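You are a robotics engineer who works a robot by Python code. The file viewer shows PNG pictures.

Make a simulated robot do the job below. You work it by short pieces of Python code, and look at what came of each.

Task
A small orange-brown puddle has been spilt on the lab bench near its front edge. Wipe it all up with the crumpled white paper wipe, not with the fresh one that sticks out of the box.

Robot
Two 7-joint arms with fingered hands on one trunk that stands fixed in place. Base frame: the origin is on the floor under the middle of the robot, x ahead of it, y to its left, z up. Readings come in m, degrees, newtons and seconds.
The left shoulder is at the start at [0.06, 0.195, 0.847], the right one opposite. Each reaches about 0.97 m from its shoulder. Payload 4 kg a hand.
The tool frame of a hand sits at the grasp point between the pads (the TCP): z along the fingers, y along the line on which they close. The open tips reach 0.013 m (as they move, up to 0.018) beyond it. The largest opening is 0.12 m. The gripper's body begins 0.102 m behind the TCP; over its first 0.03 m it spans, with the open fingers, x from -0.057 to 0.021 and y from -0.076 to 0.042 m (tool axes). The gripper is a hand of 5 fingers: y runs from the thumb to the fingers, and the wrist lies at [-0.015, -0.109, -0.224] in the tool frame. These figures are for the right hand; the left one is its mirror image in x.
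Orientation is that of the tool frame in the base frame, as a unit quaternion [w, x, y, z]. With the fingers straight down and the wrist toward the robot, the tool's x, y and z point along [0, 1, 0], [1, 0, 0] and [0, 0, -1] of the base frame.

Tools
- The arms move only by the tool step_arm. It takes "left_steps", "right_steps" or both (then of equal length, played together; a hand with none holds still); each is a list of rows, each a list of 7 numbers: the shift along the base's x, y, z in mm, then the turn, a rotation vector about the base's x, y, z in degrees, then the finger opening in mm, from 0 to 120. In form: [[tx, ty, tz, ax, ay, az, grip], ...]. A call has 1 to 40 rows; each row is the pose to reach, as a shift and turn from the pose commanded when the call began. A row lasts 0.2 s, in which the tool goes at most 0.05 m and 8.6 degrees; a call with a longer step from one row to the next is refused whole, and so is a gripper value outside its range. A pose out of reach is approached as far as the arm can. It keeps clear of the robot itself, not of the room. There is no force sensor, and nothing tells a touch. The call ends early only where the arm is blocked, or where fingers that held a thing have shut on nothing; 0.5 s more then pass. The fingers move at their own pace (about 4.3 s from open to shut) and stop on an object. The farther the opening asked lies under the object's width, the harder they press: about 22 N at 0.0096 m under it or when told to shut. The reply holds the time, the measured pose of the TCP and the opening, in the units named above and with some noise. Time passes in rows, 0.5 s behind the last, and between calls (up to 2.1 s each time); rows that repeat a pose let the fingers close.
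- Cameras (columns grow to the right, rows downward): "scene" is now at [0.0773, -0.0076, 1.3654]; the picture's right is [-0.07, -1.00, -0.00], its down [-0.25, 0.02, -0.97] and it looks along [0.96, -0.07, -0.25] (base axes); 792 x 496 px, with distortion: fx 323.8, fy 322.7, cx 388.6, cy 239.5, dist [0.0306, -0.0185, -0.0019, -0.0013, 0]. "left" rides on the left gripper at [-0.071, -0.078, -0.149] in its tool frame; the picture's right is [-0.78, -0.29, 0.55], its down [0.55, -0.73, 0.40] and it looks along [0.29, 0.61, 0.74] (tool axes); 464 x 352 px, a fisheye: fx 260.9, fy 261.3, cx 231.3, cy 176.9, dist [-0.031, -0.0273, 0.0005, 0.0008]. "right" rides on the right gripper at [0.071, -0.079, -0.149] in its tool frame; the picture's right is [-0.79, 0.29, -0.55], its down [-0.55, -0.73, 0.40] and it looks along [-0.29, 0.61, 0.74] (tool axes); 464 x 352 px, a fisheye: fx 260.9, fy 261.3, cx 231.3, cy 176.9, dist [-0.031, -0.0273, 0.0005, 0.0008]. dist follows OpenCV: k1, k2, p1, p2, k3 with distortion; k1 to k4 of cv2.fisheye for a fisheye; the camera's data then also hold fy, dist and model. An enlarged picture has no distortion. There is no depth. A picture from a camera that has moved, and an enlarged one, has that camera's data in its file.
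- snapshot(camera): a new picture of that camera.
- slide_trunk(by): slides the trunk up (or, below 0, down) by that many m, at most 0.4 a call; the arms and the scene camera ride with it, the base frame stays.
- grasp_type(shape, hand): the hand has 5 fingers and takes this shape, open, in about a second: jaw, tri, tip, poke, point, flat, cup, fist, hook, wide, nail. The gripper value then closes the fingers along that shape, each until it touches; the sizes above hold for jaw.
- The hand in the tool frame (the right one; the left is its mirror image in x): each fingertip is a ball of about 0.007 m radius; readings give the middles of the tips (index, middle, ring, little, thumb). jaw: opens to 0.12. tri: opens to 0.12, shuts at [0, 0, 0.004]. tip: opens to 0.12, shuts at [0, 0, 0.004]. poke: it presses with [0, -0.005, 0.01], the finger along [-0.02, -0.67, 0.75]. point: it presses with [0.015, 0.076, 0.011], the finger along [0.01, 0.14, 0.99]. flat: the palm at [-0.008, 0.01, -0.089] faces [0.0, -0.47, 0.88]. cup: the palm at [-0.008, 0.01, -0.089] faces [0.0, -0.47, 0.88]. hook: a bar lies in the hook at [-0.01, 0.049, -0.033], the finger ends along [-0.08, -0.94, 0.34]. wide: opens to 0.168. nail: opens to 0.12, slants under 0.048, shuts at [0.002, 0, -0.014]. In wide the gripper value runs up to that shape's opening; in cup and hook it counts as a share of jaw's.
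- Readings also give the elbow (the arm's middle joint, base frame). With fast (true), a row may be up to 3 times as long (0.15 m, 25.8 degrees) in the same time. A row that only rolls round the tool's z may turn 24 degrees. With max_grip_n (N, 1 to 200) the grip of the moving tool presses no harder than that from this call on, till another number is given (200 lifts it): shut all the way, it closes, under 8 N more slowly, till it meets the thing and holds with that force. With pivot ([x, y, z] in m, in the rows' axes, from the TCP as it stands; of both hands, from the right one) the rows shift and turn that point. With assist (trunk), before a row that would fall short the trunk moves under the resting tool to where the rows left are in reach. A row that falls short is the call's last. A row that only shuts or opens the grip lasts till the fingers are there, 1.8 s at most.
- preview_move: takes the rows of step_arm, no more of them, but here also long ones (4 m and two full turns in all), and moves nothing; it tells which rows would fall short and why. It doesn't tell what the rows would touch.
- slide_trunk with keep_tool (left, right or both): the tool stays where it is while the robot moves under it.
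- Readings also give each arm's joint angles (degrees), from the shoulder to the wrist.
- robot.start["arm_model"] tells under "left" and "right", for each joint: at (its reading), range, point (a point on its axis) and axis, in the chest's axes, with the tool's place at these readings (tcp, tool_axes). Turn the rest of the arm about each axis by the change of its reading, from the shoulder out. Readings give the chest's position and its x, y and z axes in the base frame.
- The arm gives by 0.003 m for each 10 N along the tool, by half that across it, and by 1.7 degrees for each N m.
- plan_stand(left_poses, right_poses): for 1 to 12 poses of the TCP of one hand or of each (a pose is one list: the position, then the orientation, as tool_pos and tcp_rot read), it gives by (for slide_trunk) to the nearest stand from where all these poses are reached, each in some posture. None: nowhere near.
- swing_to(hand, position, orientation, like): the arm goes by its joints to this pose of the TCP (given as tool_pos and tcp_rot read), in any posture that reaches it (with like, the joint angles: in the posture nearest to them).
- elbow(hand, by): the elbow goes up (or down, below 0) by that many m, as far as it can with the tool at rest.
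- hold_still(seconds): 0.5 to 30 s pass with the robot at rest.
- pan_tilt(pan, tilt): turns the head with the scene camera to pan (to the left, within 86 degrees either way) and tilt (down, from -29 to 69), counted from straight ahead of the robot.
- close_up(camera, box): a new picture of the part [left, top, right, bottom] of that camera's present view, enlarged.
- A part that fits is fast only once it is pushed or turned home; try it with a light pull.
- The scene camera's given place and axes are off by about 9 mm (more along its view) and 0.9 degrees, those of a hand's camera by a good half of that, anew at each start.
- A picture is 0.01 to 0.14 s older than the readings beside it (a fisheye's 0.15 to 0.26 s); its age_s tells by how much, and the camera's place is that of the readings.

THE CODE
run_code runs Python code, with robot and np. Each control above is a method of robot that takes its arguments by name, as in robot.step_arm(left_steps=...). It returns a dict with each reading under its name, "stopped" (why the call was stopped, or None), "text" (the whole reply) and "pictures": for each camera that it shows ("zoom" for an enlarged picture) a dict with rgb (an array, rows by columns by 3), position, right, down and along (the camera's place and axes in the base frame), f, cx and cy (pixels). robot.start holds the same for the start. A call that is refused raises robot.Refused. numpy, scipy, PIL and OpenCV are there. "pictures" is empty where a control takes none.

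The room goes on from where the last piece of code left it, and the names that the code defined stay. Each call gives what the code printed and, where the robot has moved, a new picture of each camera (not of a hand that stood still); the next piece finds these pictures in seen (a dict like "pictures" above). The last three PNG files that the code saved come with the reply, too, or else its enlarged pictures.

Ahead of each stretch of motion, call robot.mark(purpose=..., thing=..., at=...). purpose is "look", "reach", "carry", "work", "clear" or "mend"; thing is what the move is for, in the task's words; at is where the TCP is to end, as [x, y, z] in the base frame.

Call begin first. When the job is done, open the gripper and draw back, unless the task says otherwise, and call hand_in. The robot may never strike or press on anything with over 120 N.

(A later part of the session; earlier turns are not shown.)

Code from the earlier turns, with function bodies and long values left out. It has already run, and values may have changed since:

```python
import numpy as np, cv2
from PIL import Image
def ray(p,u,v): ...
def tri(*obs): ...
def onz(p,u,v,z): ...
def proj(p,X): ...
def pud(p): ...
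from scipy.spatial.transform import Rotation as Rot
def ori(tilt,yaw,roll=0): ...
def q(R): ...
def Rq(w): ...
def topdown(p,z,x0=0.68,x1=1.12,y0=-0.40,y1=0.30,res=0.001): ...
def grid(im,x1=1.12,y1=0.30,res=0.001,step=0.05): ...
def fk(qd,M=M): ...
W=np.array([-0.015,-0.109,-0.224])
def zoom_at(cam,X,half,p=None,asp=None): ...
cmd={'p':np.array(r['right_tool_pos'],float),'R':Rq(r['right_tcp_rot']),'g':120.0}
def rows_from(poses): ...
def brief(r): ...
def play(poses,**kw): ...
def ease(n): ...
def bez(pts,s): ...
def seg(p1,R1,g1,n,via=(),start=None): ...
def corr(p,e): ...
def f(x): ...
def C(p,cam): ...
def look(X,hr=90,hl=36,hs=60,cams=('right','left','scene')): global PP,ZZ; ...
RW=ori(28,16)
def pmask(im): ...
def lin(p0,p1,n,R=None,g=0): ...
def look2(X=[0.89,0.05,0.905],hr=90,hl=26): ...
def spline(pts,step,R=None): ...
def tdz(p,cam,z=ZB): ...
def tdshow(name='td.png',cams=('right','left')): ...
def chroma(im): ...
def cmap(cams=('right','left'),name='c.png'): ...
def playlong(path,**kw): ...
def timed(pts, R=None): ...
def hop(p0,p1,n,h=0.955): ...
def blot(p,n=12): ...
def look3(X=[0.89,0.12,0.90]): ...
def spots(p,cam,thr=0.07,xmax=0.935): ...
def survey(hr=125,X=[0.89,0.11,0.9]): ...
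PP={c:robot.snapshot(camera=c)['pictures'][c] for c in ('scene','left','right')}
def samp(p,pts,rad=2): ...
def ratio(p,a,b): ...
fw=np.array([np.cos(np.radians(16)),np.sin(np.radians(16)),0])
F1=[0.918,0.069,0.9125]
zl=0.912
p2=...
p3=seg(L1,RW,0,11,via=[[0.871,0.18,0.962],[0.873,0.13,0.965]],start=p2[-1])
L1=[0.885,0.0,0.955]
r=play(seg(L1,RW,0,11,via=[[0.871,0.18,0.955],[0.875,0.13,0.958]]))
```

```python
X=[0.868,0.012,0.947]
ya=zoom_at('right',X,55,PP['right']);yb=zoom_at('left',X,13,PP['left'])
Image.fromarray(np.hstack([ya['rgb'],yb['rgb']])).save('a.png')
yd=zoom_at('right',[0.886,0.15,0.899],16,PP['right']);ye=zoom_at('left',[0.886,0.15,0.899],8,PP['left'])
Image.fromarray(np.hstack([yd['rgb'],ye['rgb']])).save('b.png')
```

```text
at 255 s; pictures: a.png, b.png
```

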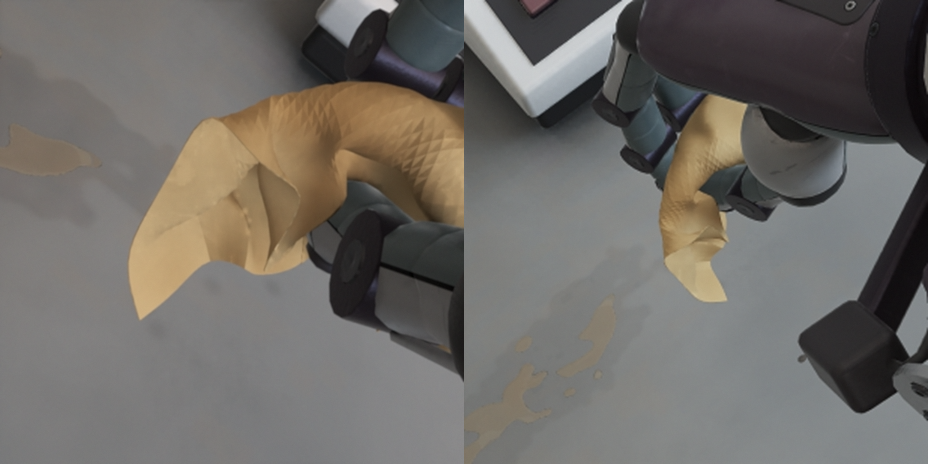

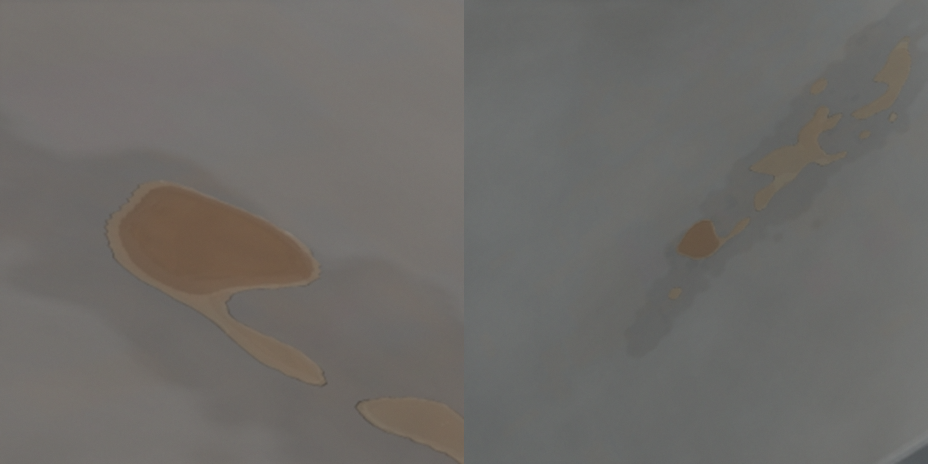

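```python
pm=np.array(r['right_tool_pos']);cr,cl=C(ya,'r'),C(yb,'l');FP={}
for n,a,b in (('corner',(140,321),(263,302)),('bend',(129,265),(235,301)),('top',(207,119),(200,262)),('notch',(211,262),(246,262))):
    X,e=tri((cr,*a),(cl,*b));FP[n]=RW.inv().apply(X-pm);print(n,(X-pm).round(4),e)
FP['wad']=RW.inv().apply([0,0.003,-0.018]);FP['rend']=RW.inv().apply([0.015,-0.024,-0.018])
FP['cam']=np.array([0.071,-0.079,-0.149]);FP['wrist']=W;FP['thumbkn']=np.array([0.0024,-0.0159,-0.0144]);FP['thenar']=np.array([0.01,-0.05,-0.08])
for t,ro in ((28,-15),(36,-15),(36,-25),(42,-20),(45,-15)):
    R=Rot.from_rotvec(fw*np.radians(ro))*ori(t,16)
    print(t,ro,{k:R.apply(v).round(3).tolist() for k,v in FP.items()})
print(r['right_elbow'])
```

```text
corner [-0.033   0.0186 -0.0231] [1.0, 1.0]
bend [-0.024   0.0253 -0.0245] [1.1, 1.1]
top [-0.0285  0.0312  0.0106] [1.1, 1.1]
notch [-0.0162  0.0146 -0.0195] [0.9, 0.9]
28 -15 {'corner': [-0.031, 0.012, -0.029], 'bend': [-0.022, 0.018, -0.032], 'top': [-0.029, 0.033, 0.0], 'notch': [-0.015, 0.009, -0.024], 'wad': [0.001, -0.002, -0.018], 'rend': [0.016, -0.028, -0.01], 'cam': [-0.16, 0.051, 0.073], 'wrist': [-0.2, -0.033, 0.145], 'thumbkn': [-0.021, -0.002, 0.004], 'thenar': [-0.085, -0.002, 0.043]}
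36 -15 {'corner': [-0.028, 0.012, -0.033], 'bend': [-0.018, 0.019, -0.034], 'top': [-0.03, 0.032, -0.002], 'notch': [-0.012, 0.01, -0.025], 'wad': [0.004, -0.001, -0.018], 'rend': [0.018, -0.027, -0.009], 'cam': [-0.17, 0.043, 0.053], 'wrist': [-0.216, -0.045, 0.117], 'thumbkn': [-0.021, -0.003, 0.002], 'thenar': [-0.089, -0.006, 0.032]}
36 -25 {'corner': [-0.026, 0.006, -0.035], 'bend': [-0.017, 0.013, -0.037], 'top': [-0.03, 0.031, -0.009], 'notch': [-0.011, 0.005, -0.027], 'wad': [0.005, -0.004, -0.017], 'rend': [0.019, -0.028, -0.004], 'cam': [-0.172, 0.05, 0.037], 'wrist': [-0.221, -0.026, 0.113], 'thumbkn': [-0.021, -0.003, 0.001], 'thenar': [-0.091, -0.001, 0.028]}
42 -20 {'corner': [-0.024, 0.009, -0.036], 'bend': [-0.015, 0.016, -0.037], 'top': [-0.03, 0.03, -0.008], 'notch': [-0.009, 0.008, -0.027], 'wad': [0.006, -0.002, -0.017], 'rend': [0.02, -0.026, -0.005], 'cam': [-0.176, 0.039, 0.03], 'wrist': [-0.227, -0.046, 0.093], 'thumbkn': [-0.021, -0.004, -0.001], 'thenar': [-0.092, -0.007, 0.021]}
45 -15 {'corner': [-0.023, 0.012, -0.036], 'bend': [-0.014, 0.019, -0.035], 'top': [-0.031, 0.03, -0.005], 'notch': [-0.008, 0.01, -0.026], 'wad': [0.006, 0.0, -0.017], 'rend': [0.021, -0.025, -0.007], 'cam': [-0.177, 0.034, 0.029], 'wrist': [-0.228, -0.059, 0.082], 'thumbkn': [-0.021, -0.004, -0.002], 'thenar': [-0.093, -0.011, 0.018]}
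[0.3523, -0.0992, 1.2254]
at 255 s; pictures: none, as the robot has not moved
```

```python
RF=Rot.from_rotvec(fw*np.radians(-15))*ori(36,16)
G1=[0.910,0.139,0.924]
p1=seg(G1,RF,0,12,via=[[0.905,0.13,0.965],[0.91,0.139,0.95]])
print(robot.preview_move(right_steps=rows_from(p1))['text'][:30])
robot.mark(purpose='work',thing='orange-brown puddle',at=G1)
r=play(p1)
def pair(X,hr=55,hl=14):
    PP={c:robot.snapshot(camera=c)['pictures'][c] for c in ('left','right')}
    return zoom_at('right',X,hr,PP['right']),zoom_at('left',X,hl,PP['left'])
a0,b0=pair([0.886,0.15,0.902])
r=robot.hold_still(seconds=6)
a1,b1=pair([0.886,0.15,0.902])
Image.fromarray(np.hstack([a0['rgb'],a1['rgb']])).save('a.png');Image.fromarray(np.hstack([b0['rgb'],b1['rgb']])).save('b.png')
```

```text
every row is in reach
right fi
t 257.8 stopped None pos [0.9085, 0.1395, 0.9254] err mm [-1.5  0.5  1.4] rot err [0.01 0.06 0.07] grip 0.0
 joints [-43.2, 96.5, -67.6, 37.8, 5.1, 1.3, 34.9] chest [0.0025, 0.0015, 1.0468]
 tips [[0.9175, 0.1487, 0.9244], [0.9181, 0.1306, 0.929], [0.9166, 0.1153, 0.9328], [0.9125, 0.1006, 0.949], [0.9066, 0.1393, 0.9208]]
at 264 s; pictures: scene, right, a.png, b.png
```

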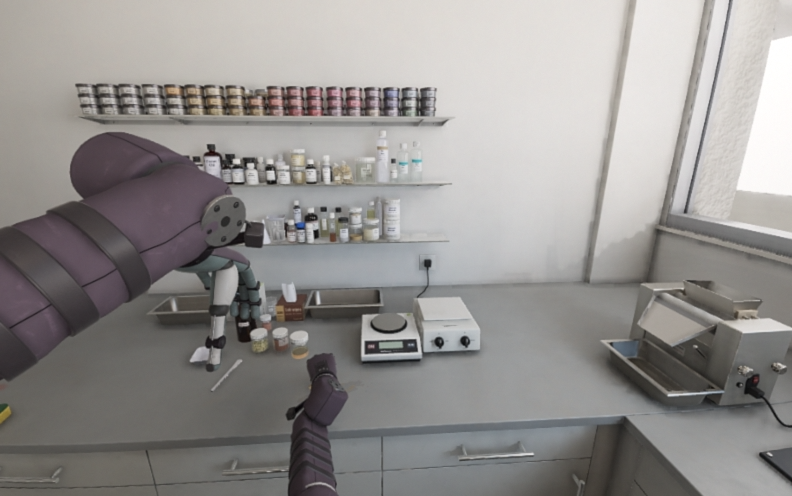

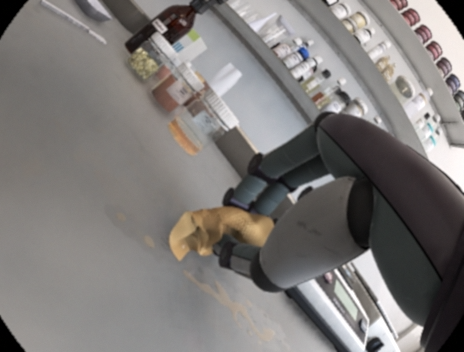

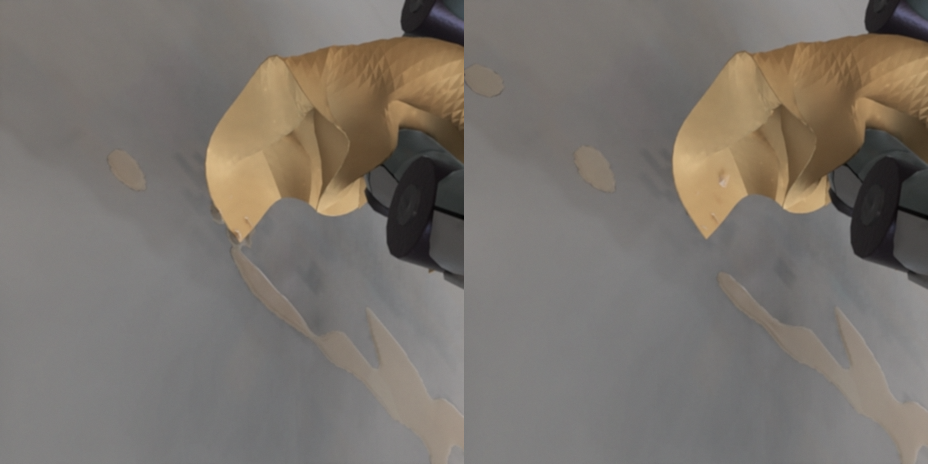

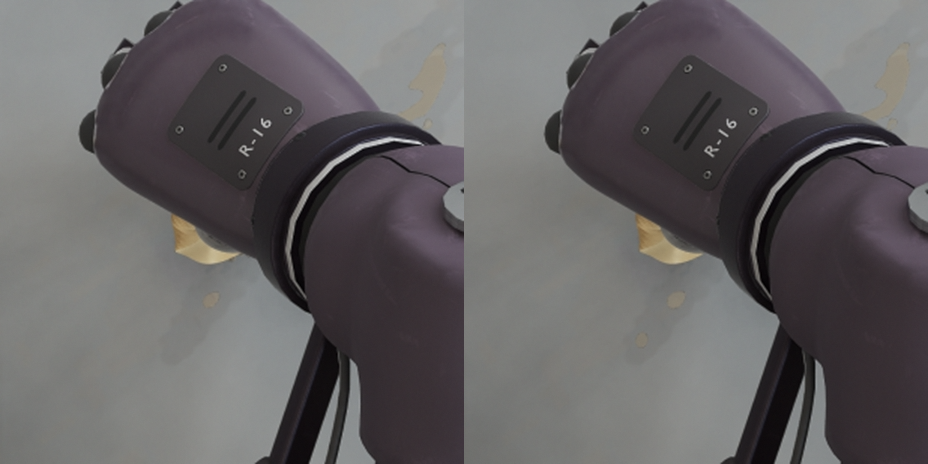

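```python
for uv in ((243,238),(260,182),(215,180)): print(uv,(onz(C(a1,'r'),*uv,0.8995)-np.array(r['right_tool_pos'])).round(4))
off=np.array([0.0245,-0.0155])
def F(x,y,t,z=0.9235): return (x+off[0],y+off[1],z,t)
p2=timed([F(0.881,0.137,2.6),F(0.888,0.119,3.0),F(0.899,0.110,2.6),F(0.886,0.098,3.0),F(0.901,0.091,3.0)],R=RF)
print(robot.preview_move(right_steps=rows_from(p2[::5]))['text'][:30])
robot.mark(purpose='work',thing='orange-brown puddle',at=[float(v) for v in p2[-1][0]])
r=playlong(p2)
look2([0.89,0.11,0.90],hr=110,hl=32)
Image.fromarray(np.hstack([ZZ['right']['rgb'],ZZ['left']['rgb']])).save('a.png');cmap()
```

```text
(243, 238) [-0.0256  0.0108 -0.0258]
(260, 182) [-0.0088  0.0136 -0.0258]
(215, 180) [-0.0208  0.0207 -0.0258]
every row is in reach
right fi
t 271.3 stopped None pos [0.9181, 0.098, 0.9252] err mm [-2.5  0.2  1.7] rot err [ 0.07  0.05 -0.08] grip 0.0
 joints [-41.7, 92.4, -61.9, 43.1, 2.4, -3.5, 30.4] chest [0.0025, 0.0014, 1.0468]
 tips [[0.9271, 0.1072, 0.9243], [0.9277, 0.089, 0.9288], [0.9261, 0.0738, 0.9325], [0.922, 0.059, 0.9488], [0.9162, 0.0978, 0.9206]]
t 278.7 stopped None pos [0.9227, 0.0771, 0.9246] err mm [-2.8  1.6  1.1] rot err [0.01 0.06 0.07] grip 0.0
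 joints [-40.3, 90.1, -58.8, 45.2, 0.3, -5.8, 28.2] chest [0.0026, 0.0013, 1.0468]
 tips [[0.9317, 0.0863, 0.9236], [0.9323, 0.0682, 0.9282], [0.9308, 0.0529, 0.932], [0.9267, 0.0382, 0.9482], [0.9208, 0.0769, 0.92]]
at 279 s; pictures: scene, right, td.png, a.png, c.png
```

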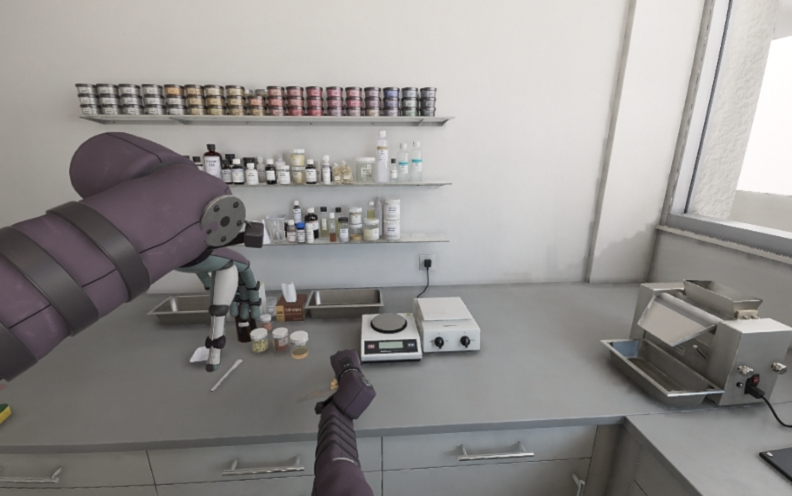

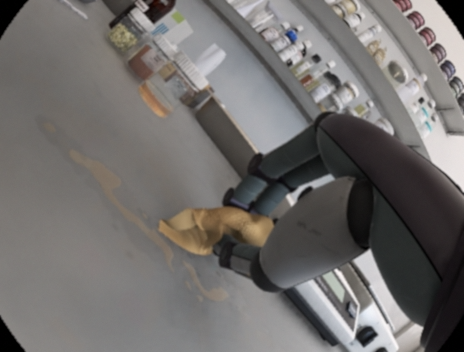

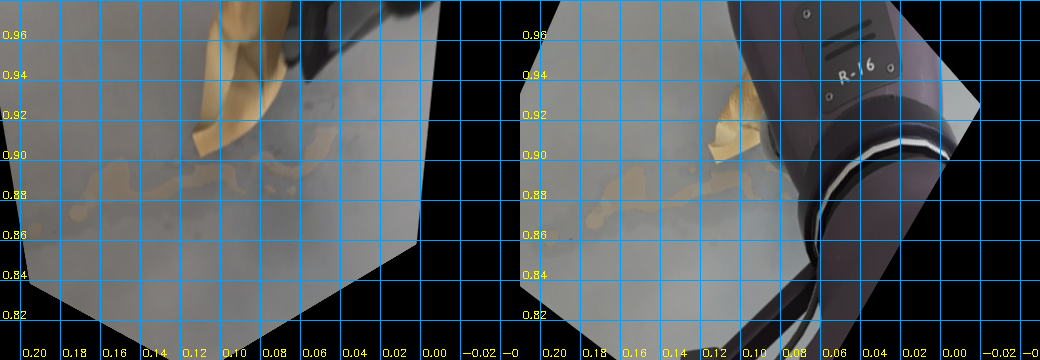

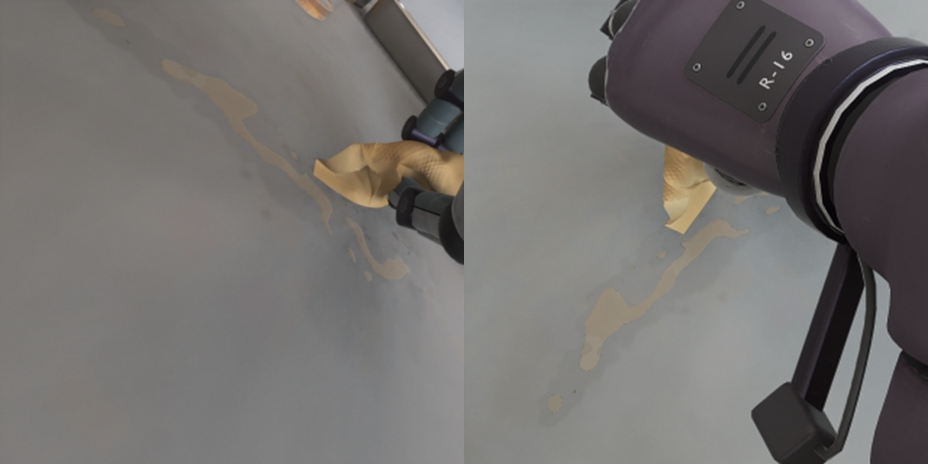

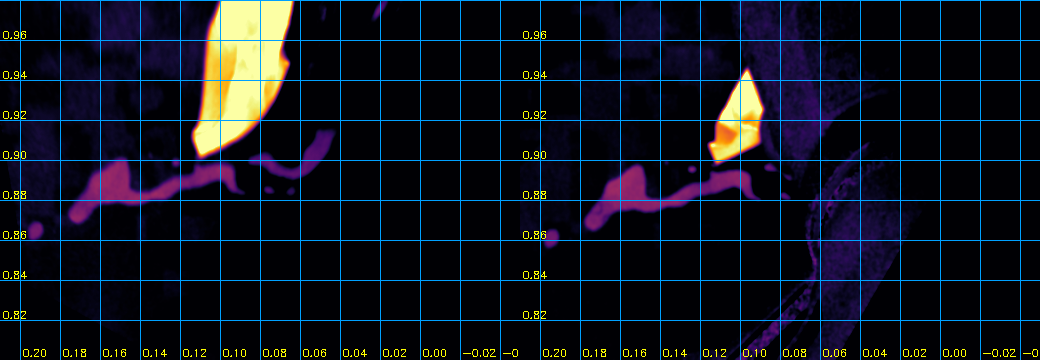

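```python
a0,b0=pair([0.90,0.10,0.902],hr=80,hl=22)
r=robot.hold_still(seconds=12)
a1,b1=pair([0.90,0.10,0.902],hr=80,hl=22)
def enh(p):
    im=p['rgb'].astype(float);m=np.median(im.reshape(-1,3),0);return np.clip((im-m)*3+128,0,255).astype(np.uint8)
Image.fromarray(np.hstack([enh(a0),enh(a1)])).save('a.png');Image.fromarray(np.hstack([enh(b0),enh(b1)])).save('b.png')
Image.fromarray(np.hstack([a1['rgb'],b1['rgb']])).save('c.png')
```

```text
at 291 s; pictures: scene, a.png, b.png, c.png
```

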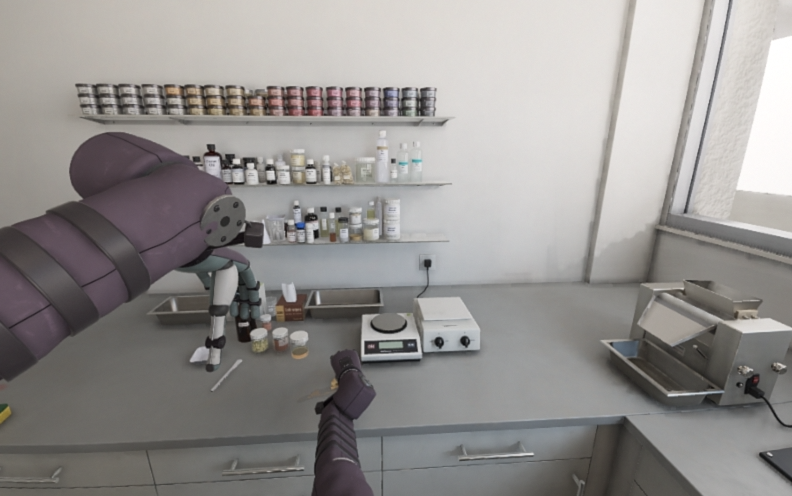

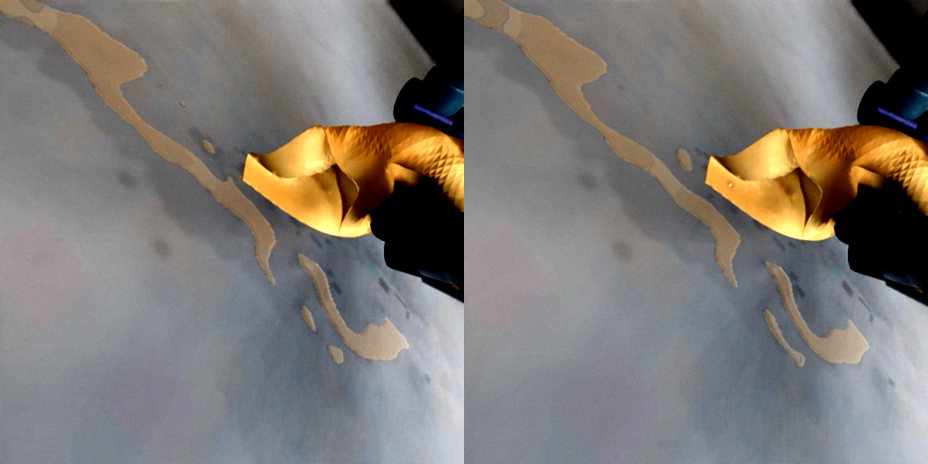

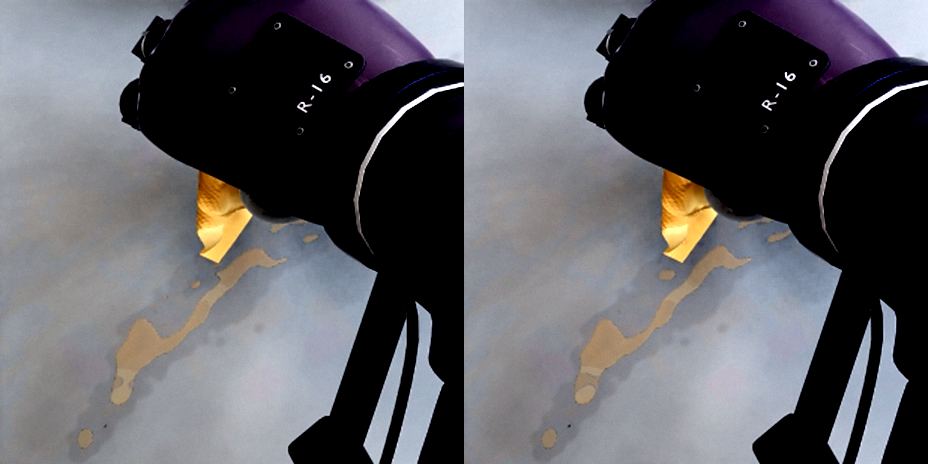

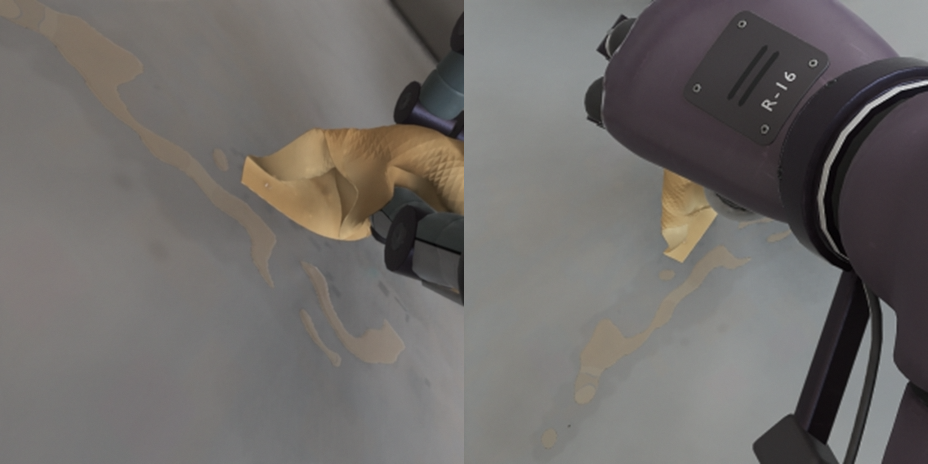

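```python
off=np.array([0.0145,-0.024]);zf=0.922
def F(x,y,t,z=None): return (x+off[0],y+off[1],z or zf,t)
p2=timed([F(0.895,0.074,3.0),F(0.897,0.058,2.6),F(0.908,0.046,3.0),F(0.913,0.038,2.4)],R=RF)
robot.mark(purpose='work',thing='orange-brown puddle',at=[float(v) for v in p2[-1][0]])
r=playlong(p2)
H1=list(F(0.866,0.188,0)[:3])
ph=[(bez([cmd['p'],[cmd['p'][0],cmd['p'][1],0.965],[H1[0],H1[1]+0.015,0.965],H1],s),RF,0) for s in ease(13)]
print(robot.preview_move(right_steps=rows_from(ph))['text'][:30])
robot.mark(purpose='work',thing='orange-brown puddle',at=list(F(0.883,0.062,0)[:3]))
r=play(ph)
p2=timed([F(0.873,0.172,3.4),F(0.886,0.158,3.6),F(0.891,0.152,3.0),F(0.881,0.137,3.4),F(0.887,0.120,2.8),F(0.891,0.103,2.8),F(0.883,0.085,2.8),F(0.883,0.062,3.2)],R=RF)
r=playlong(p2)
look2([0.89,0.11,0.90],hr=110,hl=32)
Image.fromarray(np.hstack([enh(ZZ['right']),enh(ZZ['left'])])).save('a.png');cmap()
```

```text
t 296.7 stopped None pos [0.9094, 0.036, 0.9233] err mm [-2.1  2.   1.3] rot err [0.01 0.06 0.07] grip 0.0
 joints [-42.1, 84.1, -55.1, 58.2, -1.8, -14.0, 24.9] chest [0.0025, 0.0013, 1.0468]
 tips [[0.9184, 0.0452, 0.9223], [0.919, 0.0271, 0.9269], [0.9175, 0.0118, 0.9307], [0.9134, -0.0029, 0.9469], [0.9075, 0.0358, 0.9187]]
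t 302.2 stopped None pos [0.9256, 0.0154, 0.9242] err mm [-1.9  1.4  2.2] rot err [ 0.07  0.05 -0.08] grip 0.0
 joints [-37.7, 83.2, -52.3, 54.4, -5.8, -13.2, 24.8] chest [0.0026, 0.0012, 1.0468]
 tips [[0.9346, 0.0246, 0.9233], [0.9352, 0.0064, 0.9278], [0.9336, -0.0088, 0.9315], [0.9295, -0.0236, 0.9478], [0.9237, 0.0152, 0.9196]]
every row is in reach
right fi
t 305.1 stopped None pos [0.8792, 0.1645, 0.9213] err mm [-1.3  0.5 -0.7] rot err [ 0.07  0.05 -0.08] grip 0.0
 joints [-50.5, 97.5, -70.2, 46.2, 9.6, -0.7, 35.5] chest [0.0023, 0.0016, 1.0468]
 tips [[0.8882, 0.1737, 0.9204], [0.8888, 0.1555, 0.9249], [0.8872, 0.1403, 0.9286], [0.8831, 0.1255, 0.9449], [0.8773, 0.1643, 0.9167]]
t 311.9 stopped None pos [0.8967, 0.1359, 0.9239] err mm [-2.1  0.1  1.9] rot err [ 0.07  0.05 -0.08] grip 0.0
 joints [-46.8, 95.3, -66.9, 44.7, 7.0, -1.9, 33.0] chest [0.0024, 0.0015, 1.0468]
 tips [[0.9057, 0.1451, 0.923], [0.9063, 0.1269, 0.9275], [0.9047, 0.1117, 0.9312], [0.9006, 0.0969, 0.9475], [0.8948, 0.1357, 0.9193]]
t 318.6 stopped None pos [0.8951, 0.1177, 0.9239] err mm [-1.2  1.6  1.9] rot err [ 0.06 -0.12  0.03] grip 0.0
 joints [-47.5, 92.7, -64.2, 50.0, 6.1, -5.5, 30.5] chest [0.0024, 0.0015, 1.0468]
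 tips [[0.9041, 0.1269, 0.923], [0.9047, 0.1087, 0.9275], [0.9032, 0.0935, 0.9313], [0.899, 0.0787, 0.9475], [0.8932, 0.1175, 0.9193]]
t 325.5 stopped None pos [0.9047, 0.0784, 0.9221] err mm [-0.7  0.6  0.1] rot err [0.07 0.15 0.09] grip 0.0
 joints [-44.9, 88.7, -59.6, 53.5, 2.4, -9.5, 27.6] chest [0.0024, 0.0014, 1.0468]
 tips [[0.9137, 0.0876, 0.9211], [0.9143, 0.0695, 0.9257], [0.9128, 0.0542, 0.9294], [0.9087, 0.0394, 0.9457], [0.9028, 0.0782, 0.9175]]
t 331.5 stopped None pos [0.8953, 0.0398, 0.9215] err mm [-2.2  1.8 -0.5] rot err [0.07 0.15 0.09] grip 0.0
 joints [-45.5, 84.9, -58.4, 63.0, -2.8, -16.5, 29.7] chest [0.0025, 0.0013, 1.0471]
 tips [[0.9043, 0.049, 0.9205], [0.9049, 0.0309, 0.9251], [0.9034, 0.0156, 0.9288], [0.8993, 0.0008, 0.9451], [0.8934, 0.0396, 0.9169]]
at 331 s; pictures: scene, right, td.png, a.png, c.png
```

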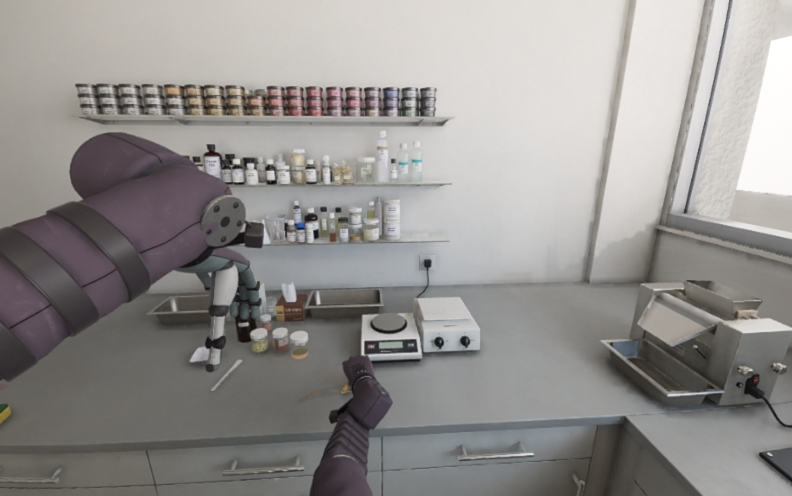

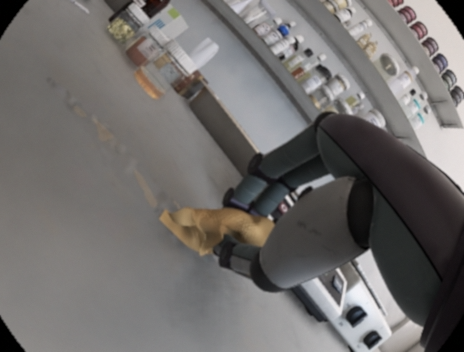

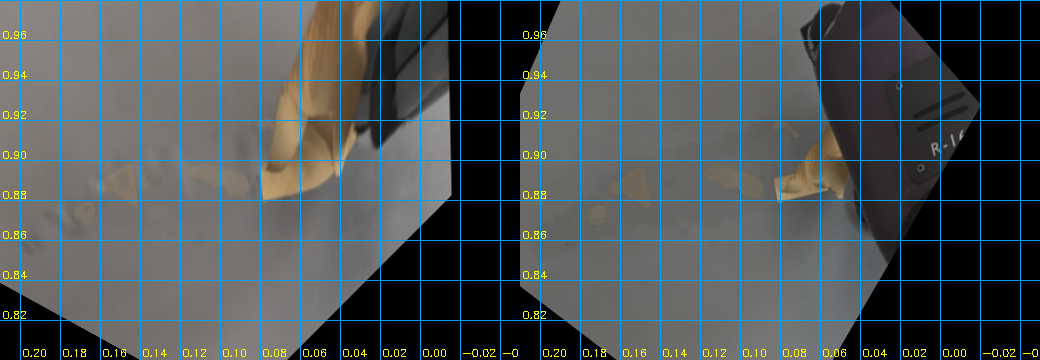

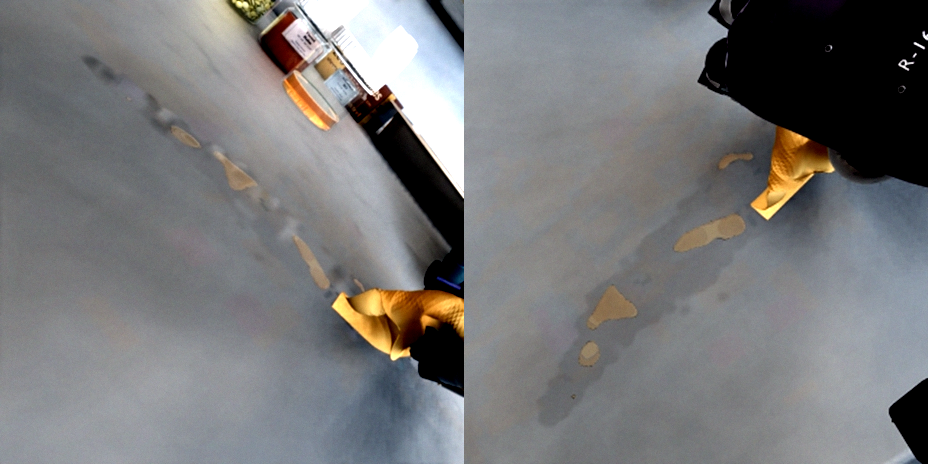

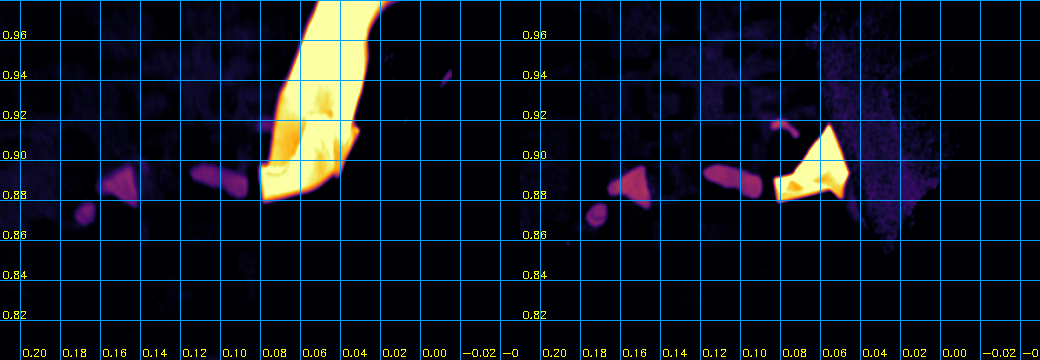

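```python
off=np.array([0.009,-0.025]);zf=0.9195
H1=list(F(0.876,0.170,0)[:3])
ph=[(bez([cmd['p'],[cmd['p'][0],cmd['p'][1],0.96],[H1[0],H1[1]+0.015,0.96],H1],s),RF,0) for s in ease(11)]
robot.mark(purpose='work',thing='orange-brown puddle',at=list(F(0.888,0.151,0)[:3]))
r=play(ph)
r=play(timed([F(0.879,0.166,4.0),F(0.888,0.151,4.0)],R=RF))
robot.hold_still(seconds=15)
robot.mark(purpose='work',thing='orange-brown puddle',at=list(F(0.891,0.102,0)[:3]))
r=play(timed([F(0.884,0.14,3.0),F(0.891,0.102,5.0)],R=RF))
robot.hold_still(seconds=12)
look2([0.89,0.12,0.90],hr=110,hl=32)
Image.fromarray(np.hstack([enh(ZZ['right']),enh(ZZ['left'])])).save('a.png');cmap()
```

```text
t 334.0 stopped None pos [0.8825, 0.1454, 0.9196] err mm [-2.5  0.4  0.1] rot err [0.07 0.15 0.09] grip 0.0
 joints [-50.3, 95.9, -68.2, 49.8, 6.7, -4.0, 35.8] chest [0.0024, 0.0016, 1.0471]
 tips [[0.8915, 0.1546, 0.9186], [0.8921, 0.1365, 0.9232], [0.8906, 0.1212, 0.9269], [0.8865, 0.1064, 0.9432], [0.8806, 0.1452, 0.915]]
t 342.5 stopped None pos [0.8954, 0.1264, 0.9188] err mm [-1.6  0.4 -0.7] rot err [0.07 0.15 0.09] grip 0.0
 joints [-47.4, 94.5, -66.2, 48.3, 4.7, -4.6, 34.4] chest [0.0024, 0.0015, 1.0471]
 tips [[0.9044, 0.1356, 0.9178], [0.905, 0.1175, 0.9224], [0.9035, 0.1022, 0.9261], [0.8994, 0.0874, 0.9424], [0.8935, 0.1262, 0.9142]]
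t 366.0 stopped None pos [0.8982, 0.0761, 0.9209] err mm [-1.8 -0.9  1.4] rot err [0.07 0.15 0.09] grip 0.0
 joints [-46.3, 89.0, -60.9, 56.5, 1.0, -11.4, 30.6] chest [0.0024, 0.0014, 1.0471]
 tips [[0.9072, 0.0853, 0.9199], [0.9078, 0.0672, 0.9245], [0.9063, 0.0519, 0.9282], [0.9022, 0.0371, 0.9445], [0.8963, 0.0759, 0.9163]]
at 378 s; pictures: scene, right, td.png, a.png, c.png
```

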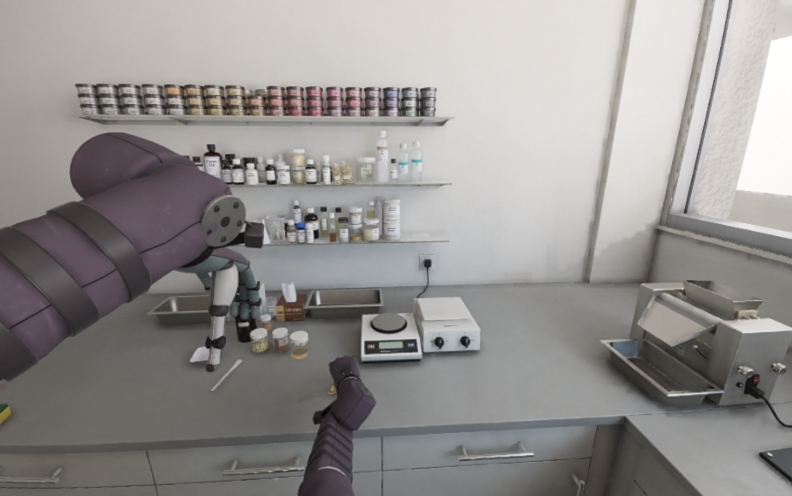

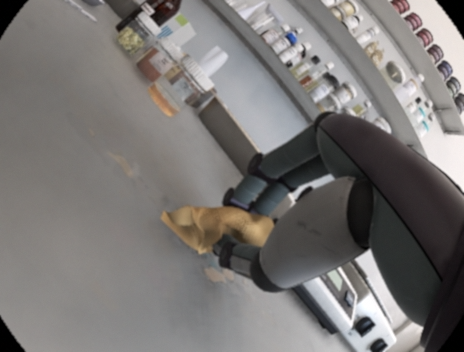

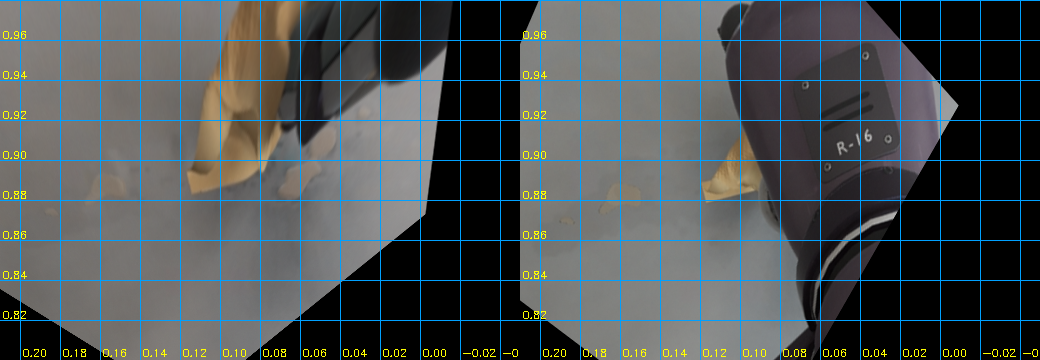

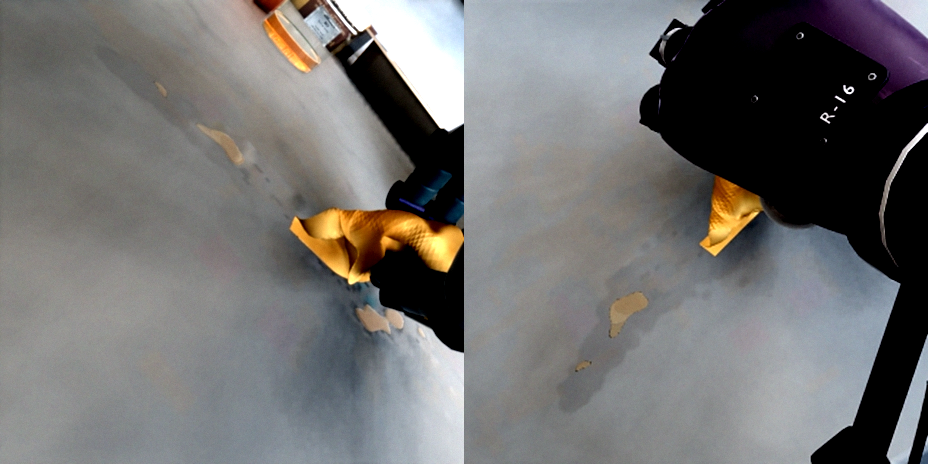

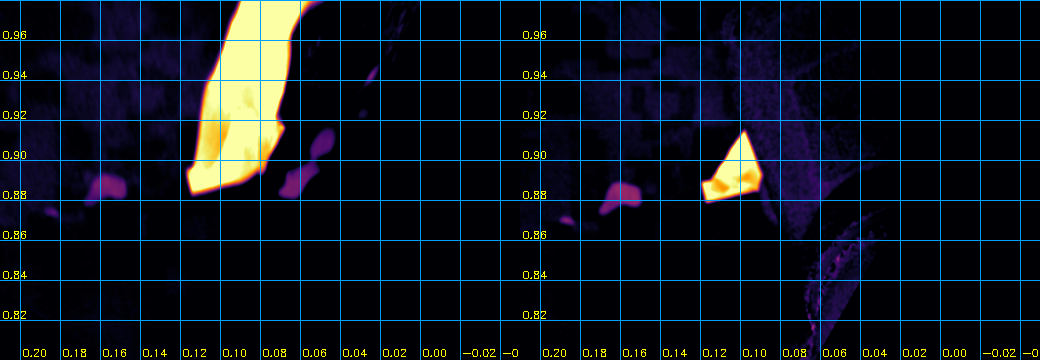

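```python
zf=0.919
pts=[F(0.889,0.068,1.6),F(0.908,0.046,1.2),F(0.914,0.026,0.8),F(0.912,0.012,0.8,0.940),F(0.895,0.09,1.2,0.952),F(0.866,0.205,1.4,0.942),F(0.870,0.187,1.0),
     F(0.885,0.157,1.4),F(0.890,0.105,2.0),F(0.890,0.068,1.4),F(0.908,0.046,1.2),F(0.914,0.026,0.8),F(0.905,0.012,0.8,0.942),F(0.89,0.005,0.8,0.958)]
p2=timed(pts,R=RF)
print(robot.preview_move(right_steps=rows_from(p2[::3]))['text'][:30])
robot.mark(purpose='work',thing='orange-brown puddle',at=[float(v) for v in p2[-1][0]])
r=playlong(p2)
def look4():
    look2([0.89,0.10,0.90],hr=95,hl=36)
    Image.fromarray(np.hstack([enh(ZZ['right']),enh(ZZ['left'])])).save('a.png');cmap()
    Image.fromarray(zoom_at('scene',[0.89,0.10,0.90],50,PP['scene'])['rgb']).save('s.png')
look4()
```

```text
every row is in reach
right fi
t 384.0 stopped None pos [0.9016, 0.0652, 0.9547] err mm [-2.4  0.2  2.7] rot err [0.16 0.09 0.13] grip 0.0
 joints [-45.7, 83.6, -57.8, 58.2, -5.3, -10.8, 31.1] chest [0.0019, 0.0008, 1.0465]
 tips [[0.9106, 0.0744, 0.9538], [0.9112, 0.0563, 0.9583], [0.9097, 0.041, 0.962], [0.9056, 0.0262, 0.9782], [0.8997, 0.065, 0.9501]]
t 390.1 stopped None pos [0.8972, 0.0865, 0.9212] err mm [-1.7  1.2  2.2] rot err [0.07 0.15 0.09] grip 0.0
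 joints [-47.0, 90.1, -62.3, 55.8, 0.8, -10.6, 32.7] chest [0.0019, 0.0008, 1.0465]
 tips [[0.9062, 0.0957, 0.9202], [0.9068, 0.0776, 0.9248], [0.9053, 0.0623, 0.9285], [0.9012, 0.0475, 0.9448], [0.8953, 0.0863, 0.9166]]
t 395.7 stopped None pos [0.8975, -0.0188, 0.9584] err mm [-1.5  1.2  0.4] rot err [0.1  0.   0.11] grip 0.0
 joints [-43.3, 77.1, -57.4, 70.2, -14.9, -21.6, 34.7] chest [0.0017, 0.0015, 1.0476]
 tips [[0.9065, -0.0096, 0.9575], [0.9071, -0.0277, 0.962], [0.9056, -0.043, 0.9657], [0.9015, -0.0578, 0.9819], [0.8956, -0.019, 0.9538]]
at 396 s; pictures: scene, right, a.png, c.png, s.png
```

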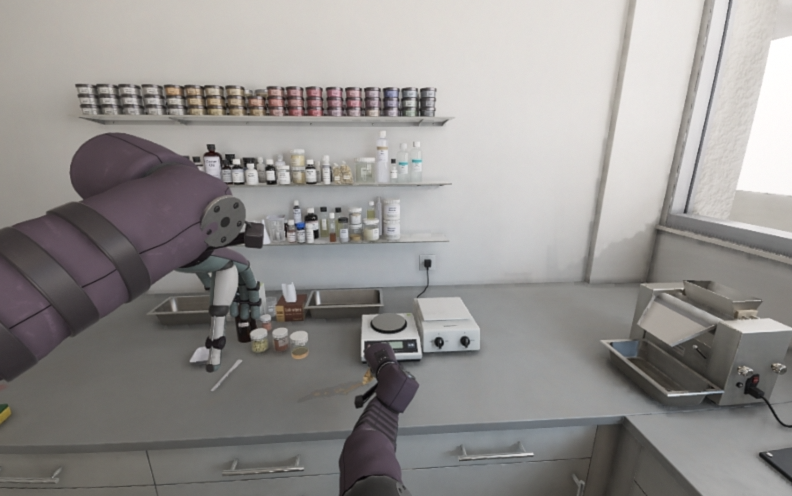

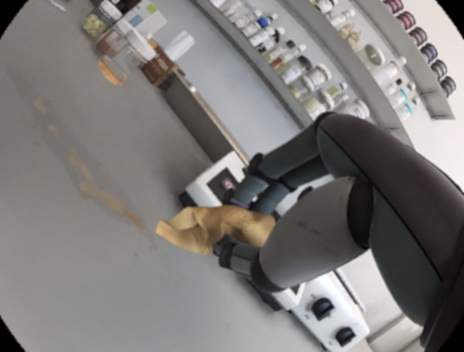

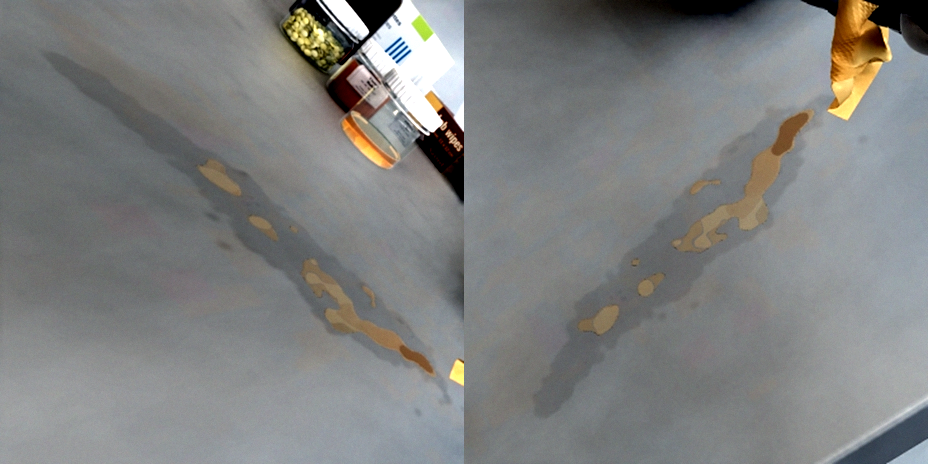

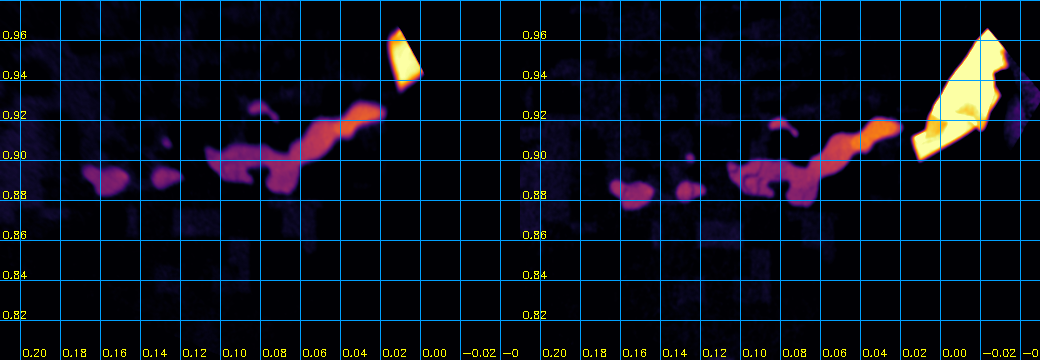

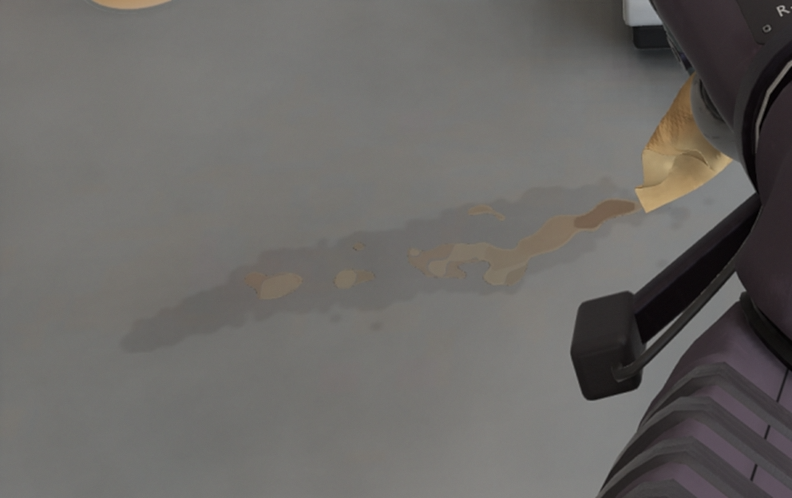

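```python
zf=0.921
H1=list(F(0.882,0.158,0)[:3])
robot.mark(purpose='work',thing='orange-brown puddle',at=list(F(0.916,0.03,0)[:3]))
r=play(seg(H1,RF,0,11,via=[[H1[0],H1[1]+0.01,0.96],[H1[0],H1[1]+0.005,0.94]]))
p2=timed([F(0.885,0.128,6.4),F(0.888,0.098,5.6),F(0.887,0.072,7.0),F(0.903,0.052,7.0),F(0.916,0.03,6.0)],R=RF)
r=playlong(p2)
robot.hold_still(seconds=20)
look4()
```

```text
t 398.3 stopped None pos [0.8887, 0.1339, 0.9224] err mm [-2.3  0.9  1.4] rot err [0.1  0.   0.11] grip 0.0
 joints [-49.2, 95.1, -67.6, 50.7, 1.7, -5.5, 39.4] chest [0.0017, 0.0019, 1.0476]
 tips [[0.8977, 0.1431, 0.9215], [0.8983, 0.125, 0.926], [0.8968, 0.1097, 0.9297], [0.8927, 0.0949, 0.9459], [0.8868, 0.1337, 0.9178]]
t 406.7 stopped None pos [0.8925, 0.0958, 0.9216] err mm [-2.5  1.4  0.6] rot err [0.1  0.   0.11] grip 0.0
 joints [-48.2, 91.4, -64.3, 56.1, -0.5, -10.4, 36.5] chest [0.0017, 0.0018, 1.0476]
 tips [[0.9015, 0.105, 0.9207], [0.9021, 0.0869, 0.9252], [0.9006, 0.0716, 0.9289], [0.8965, 0.0568, 0.9451], [0.8906, 0.0956, 0.917]]
t 414.9 stopped None pos [0.8943, 0.0571, 0.9213] err mm [-2.1 -0.1  0.3] rot err [ 0.07  0.05 -0.08] grip 0.0
 joints [-47.2, 88.8, -63.4, 62.0, -5.1, -16.0, 38.4] chest [0.0017, 0.0016, 1.0474]
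 tips [[0.9033, 0.0663, 0.9204], [0.9039, 0.0481, 0.9249], [0.9023, 0.0329, 0.9286], [0.8982, 0.0181, 0.9449], [0.8924, 0.0569, 0.9167]]
t 423.4 stopped None pos [0.9055, 0.0334, 0.9219] err mm [-1.1  0.5  0.9] rot err [ 0.07  0.05 -0.08] grip 0.0
 joints [-44.3, 87.0, -61.6, 61.4, -7.7, -17.2, 37.6] chest [0.0018, 0.0016, 1.0474]
 tips [[0.9145, 0.0426, 0.921], [0.9151, 0.0244, 0.9255], [0.9135, 0.0092, 0.9292], [0.9094, -0.0056, 0.9455], [0.9036, 0.0332, 0.9173]]
t 431.9 stopped None pos [0.9234, 0.0044, 0.9222] err mm [-1.6 -0.6  1.2] rot err [ 0.07  0.05 -0.08] grip 0.0
 joints [-39.2, 85.5, -59.0, 57.9, -12.0, -17.3, 37.4] chest [0.0018, 0.0015, 1.0474]
 tips [[0.9324, 0.0136, 0.9213], [0.933, -0.0046, 0.9258], [0.9314, -0.0198, 0.9295], [0.9273, -0.0346, 0.9458], [0.9215, 0.0042, 0.9176]]
at 452 s; pictures: scene, right, a.png, c.png, s.png
```

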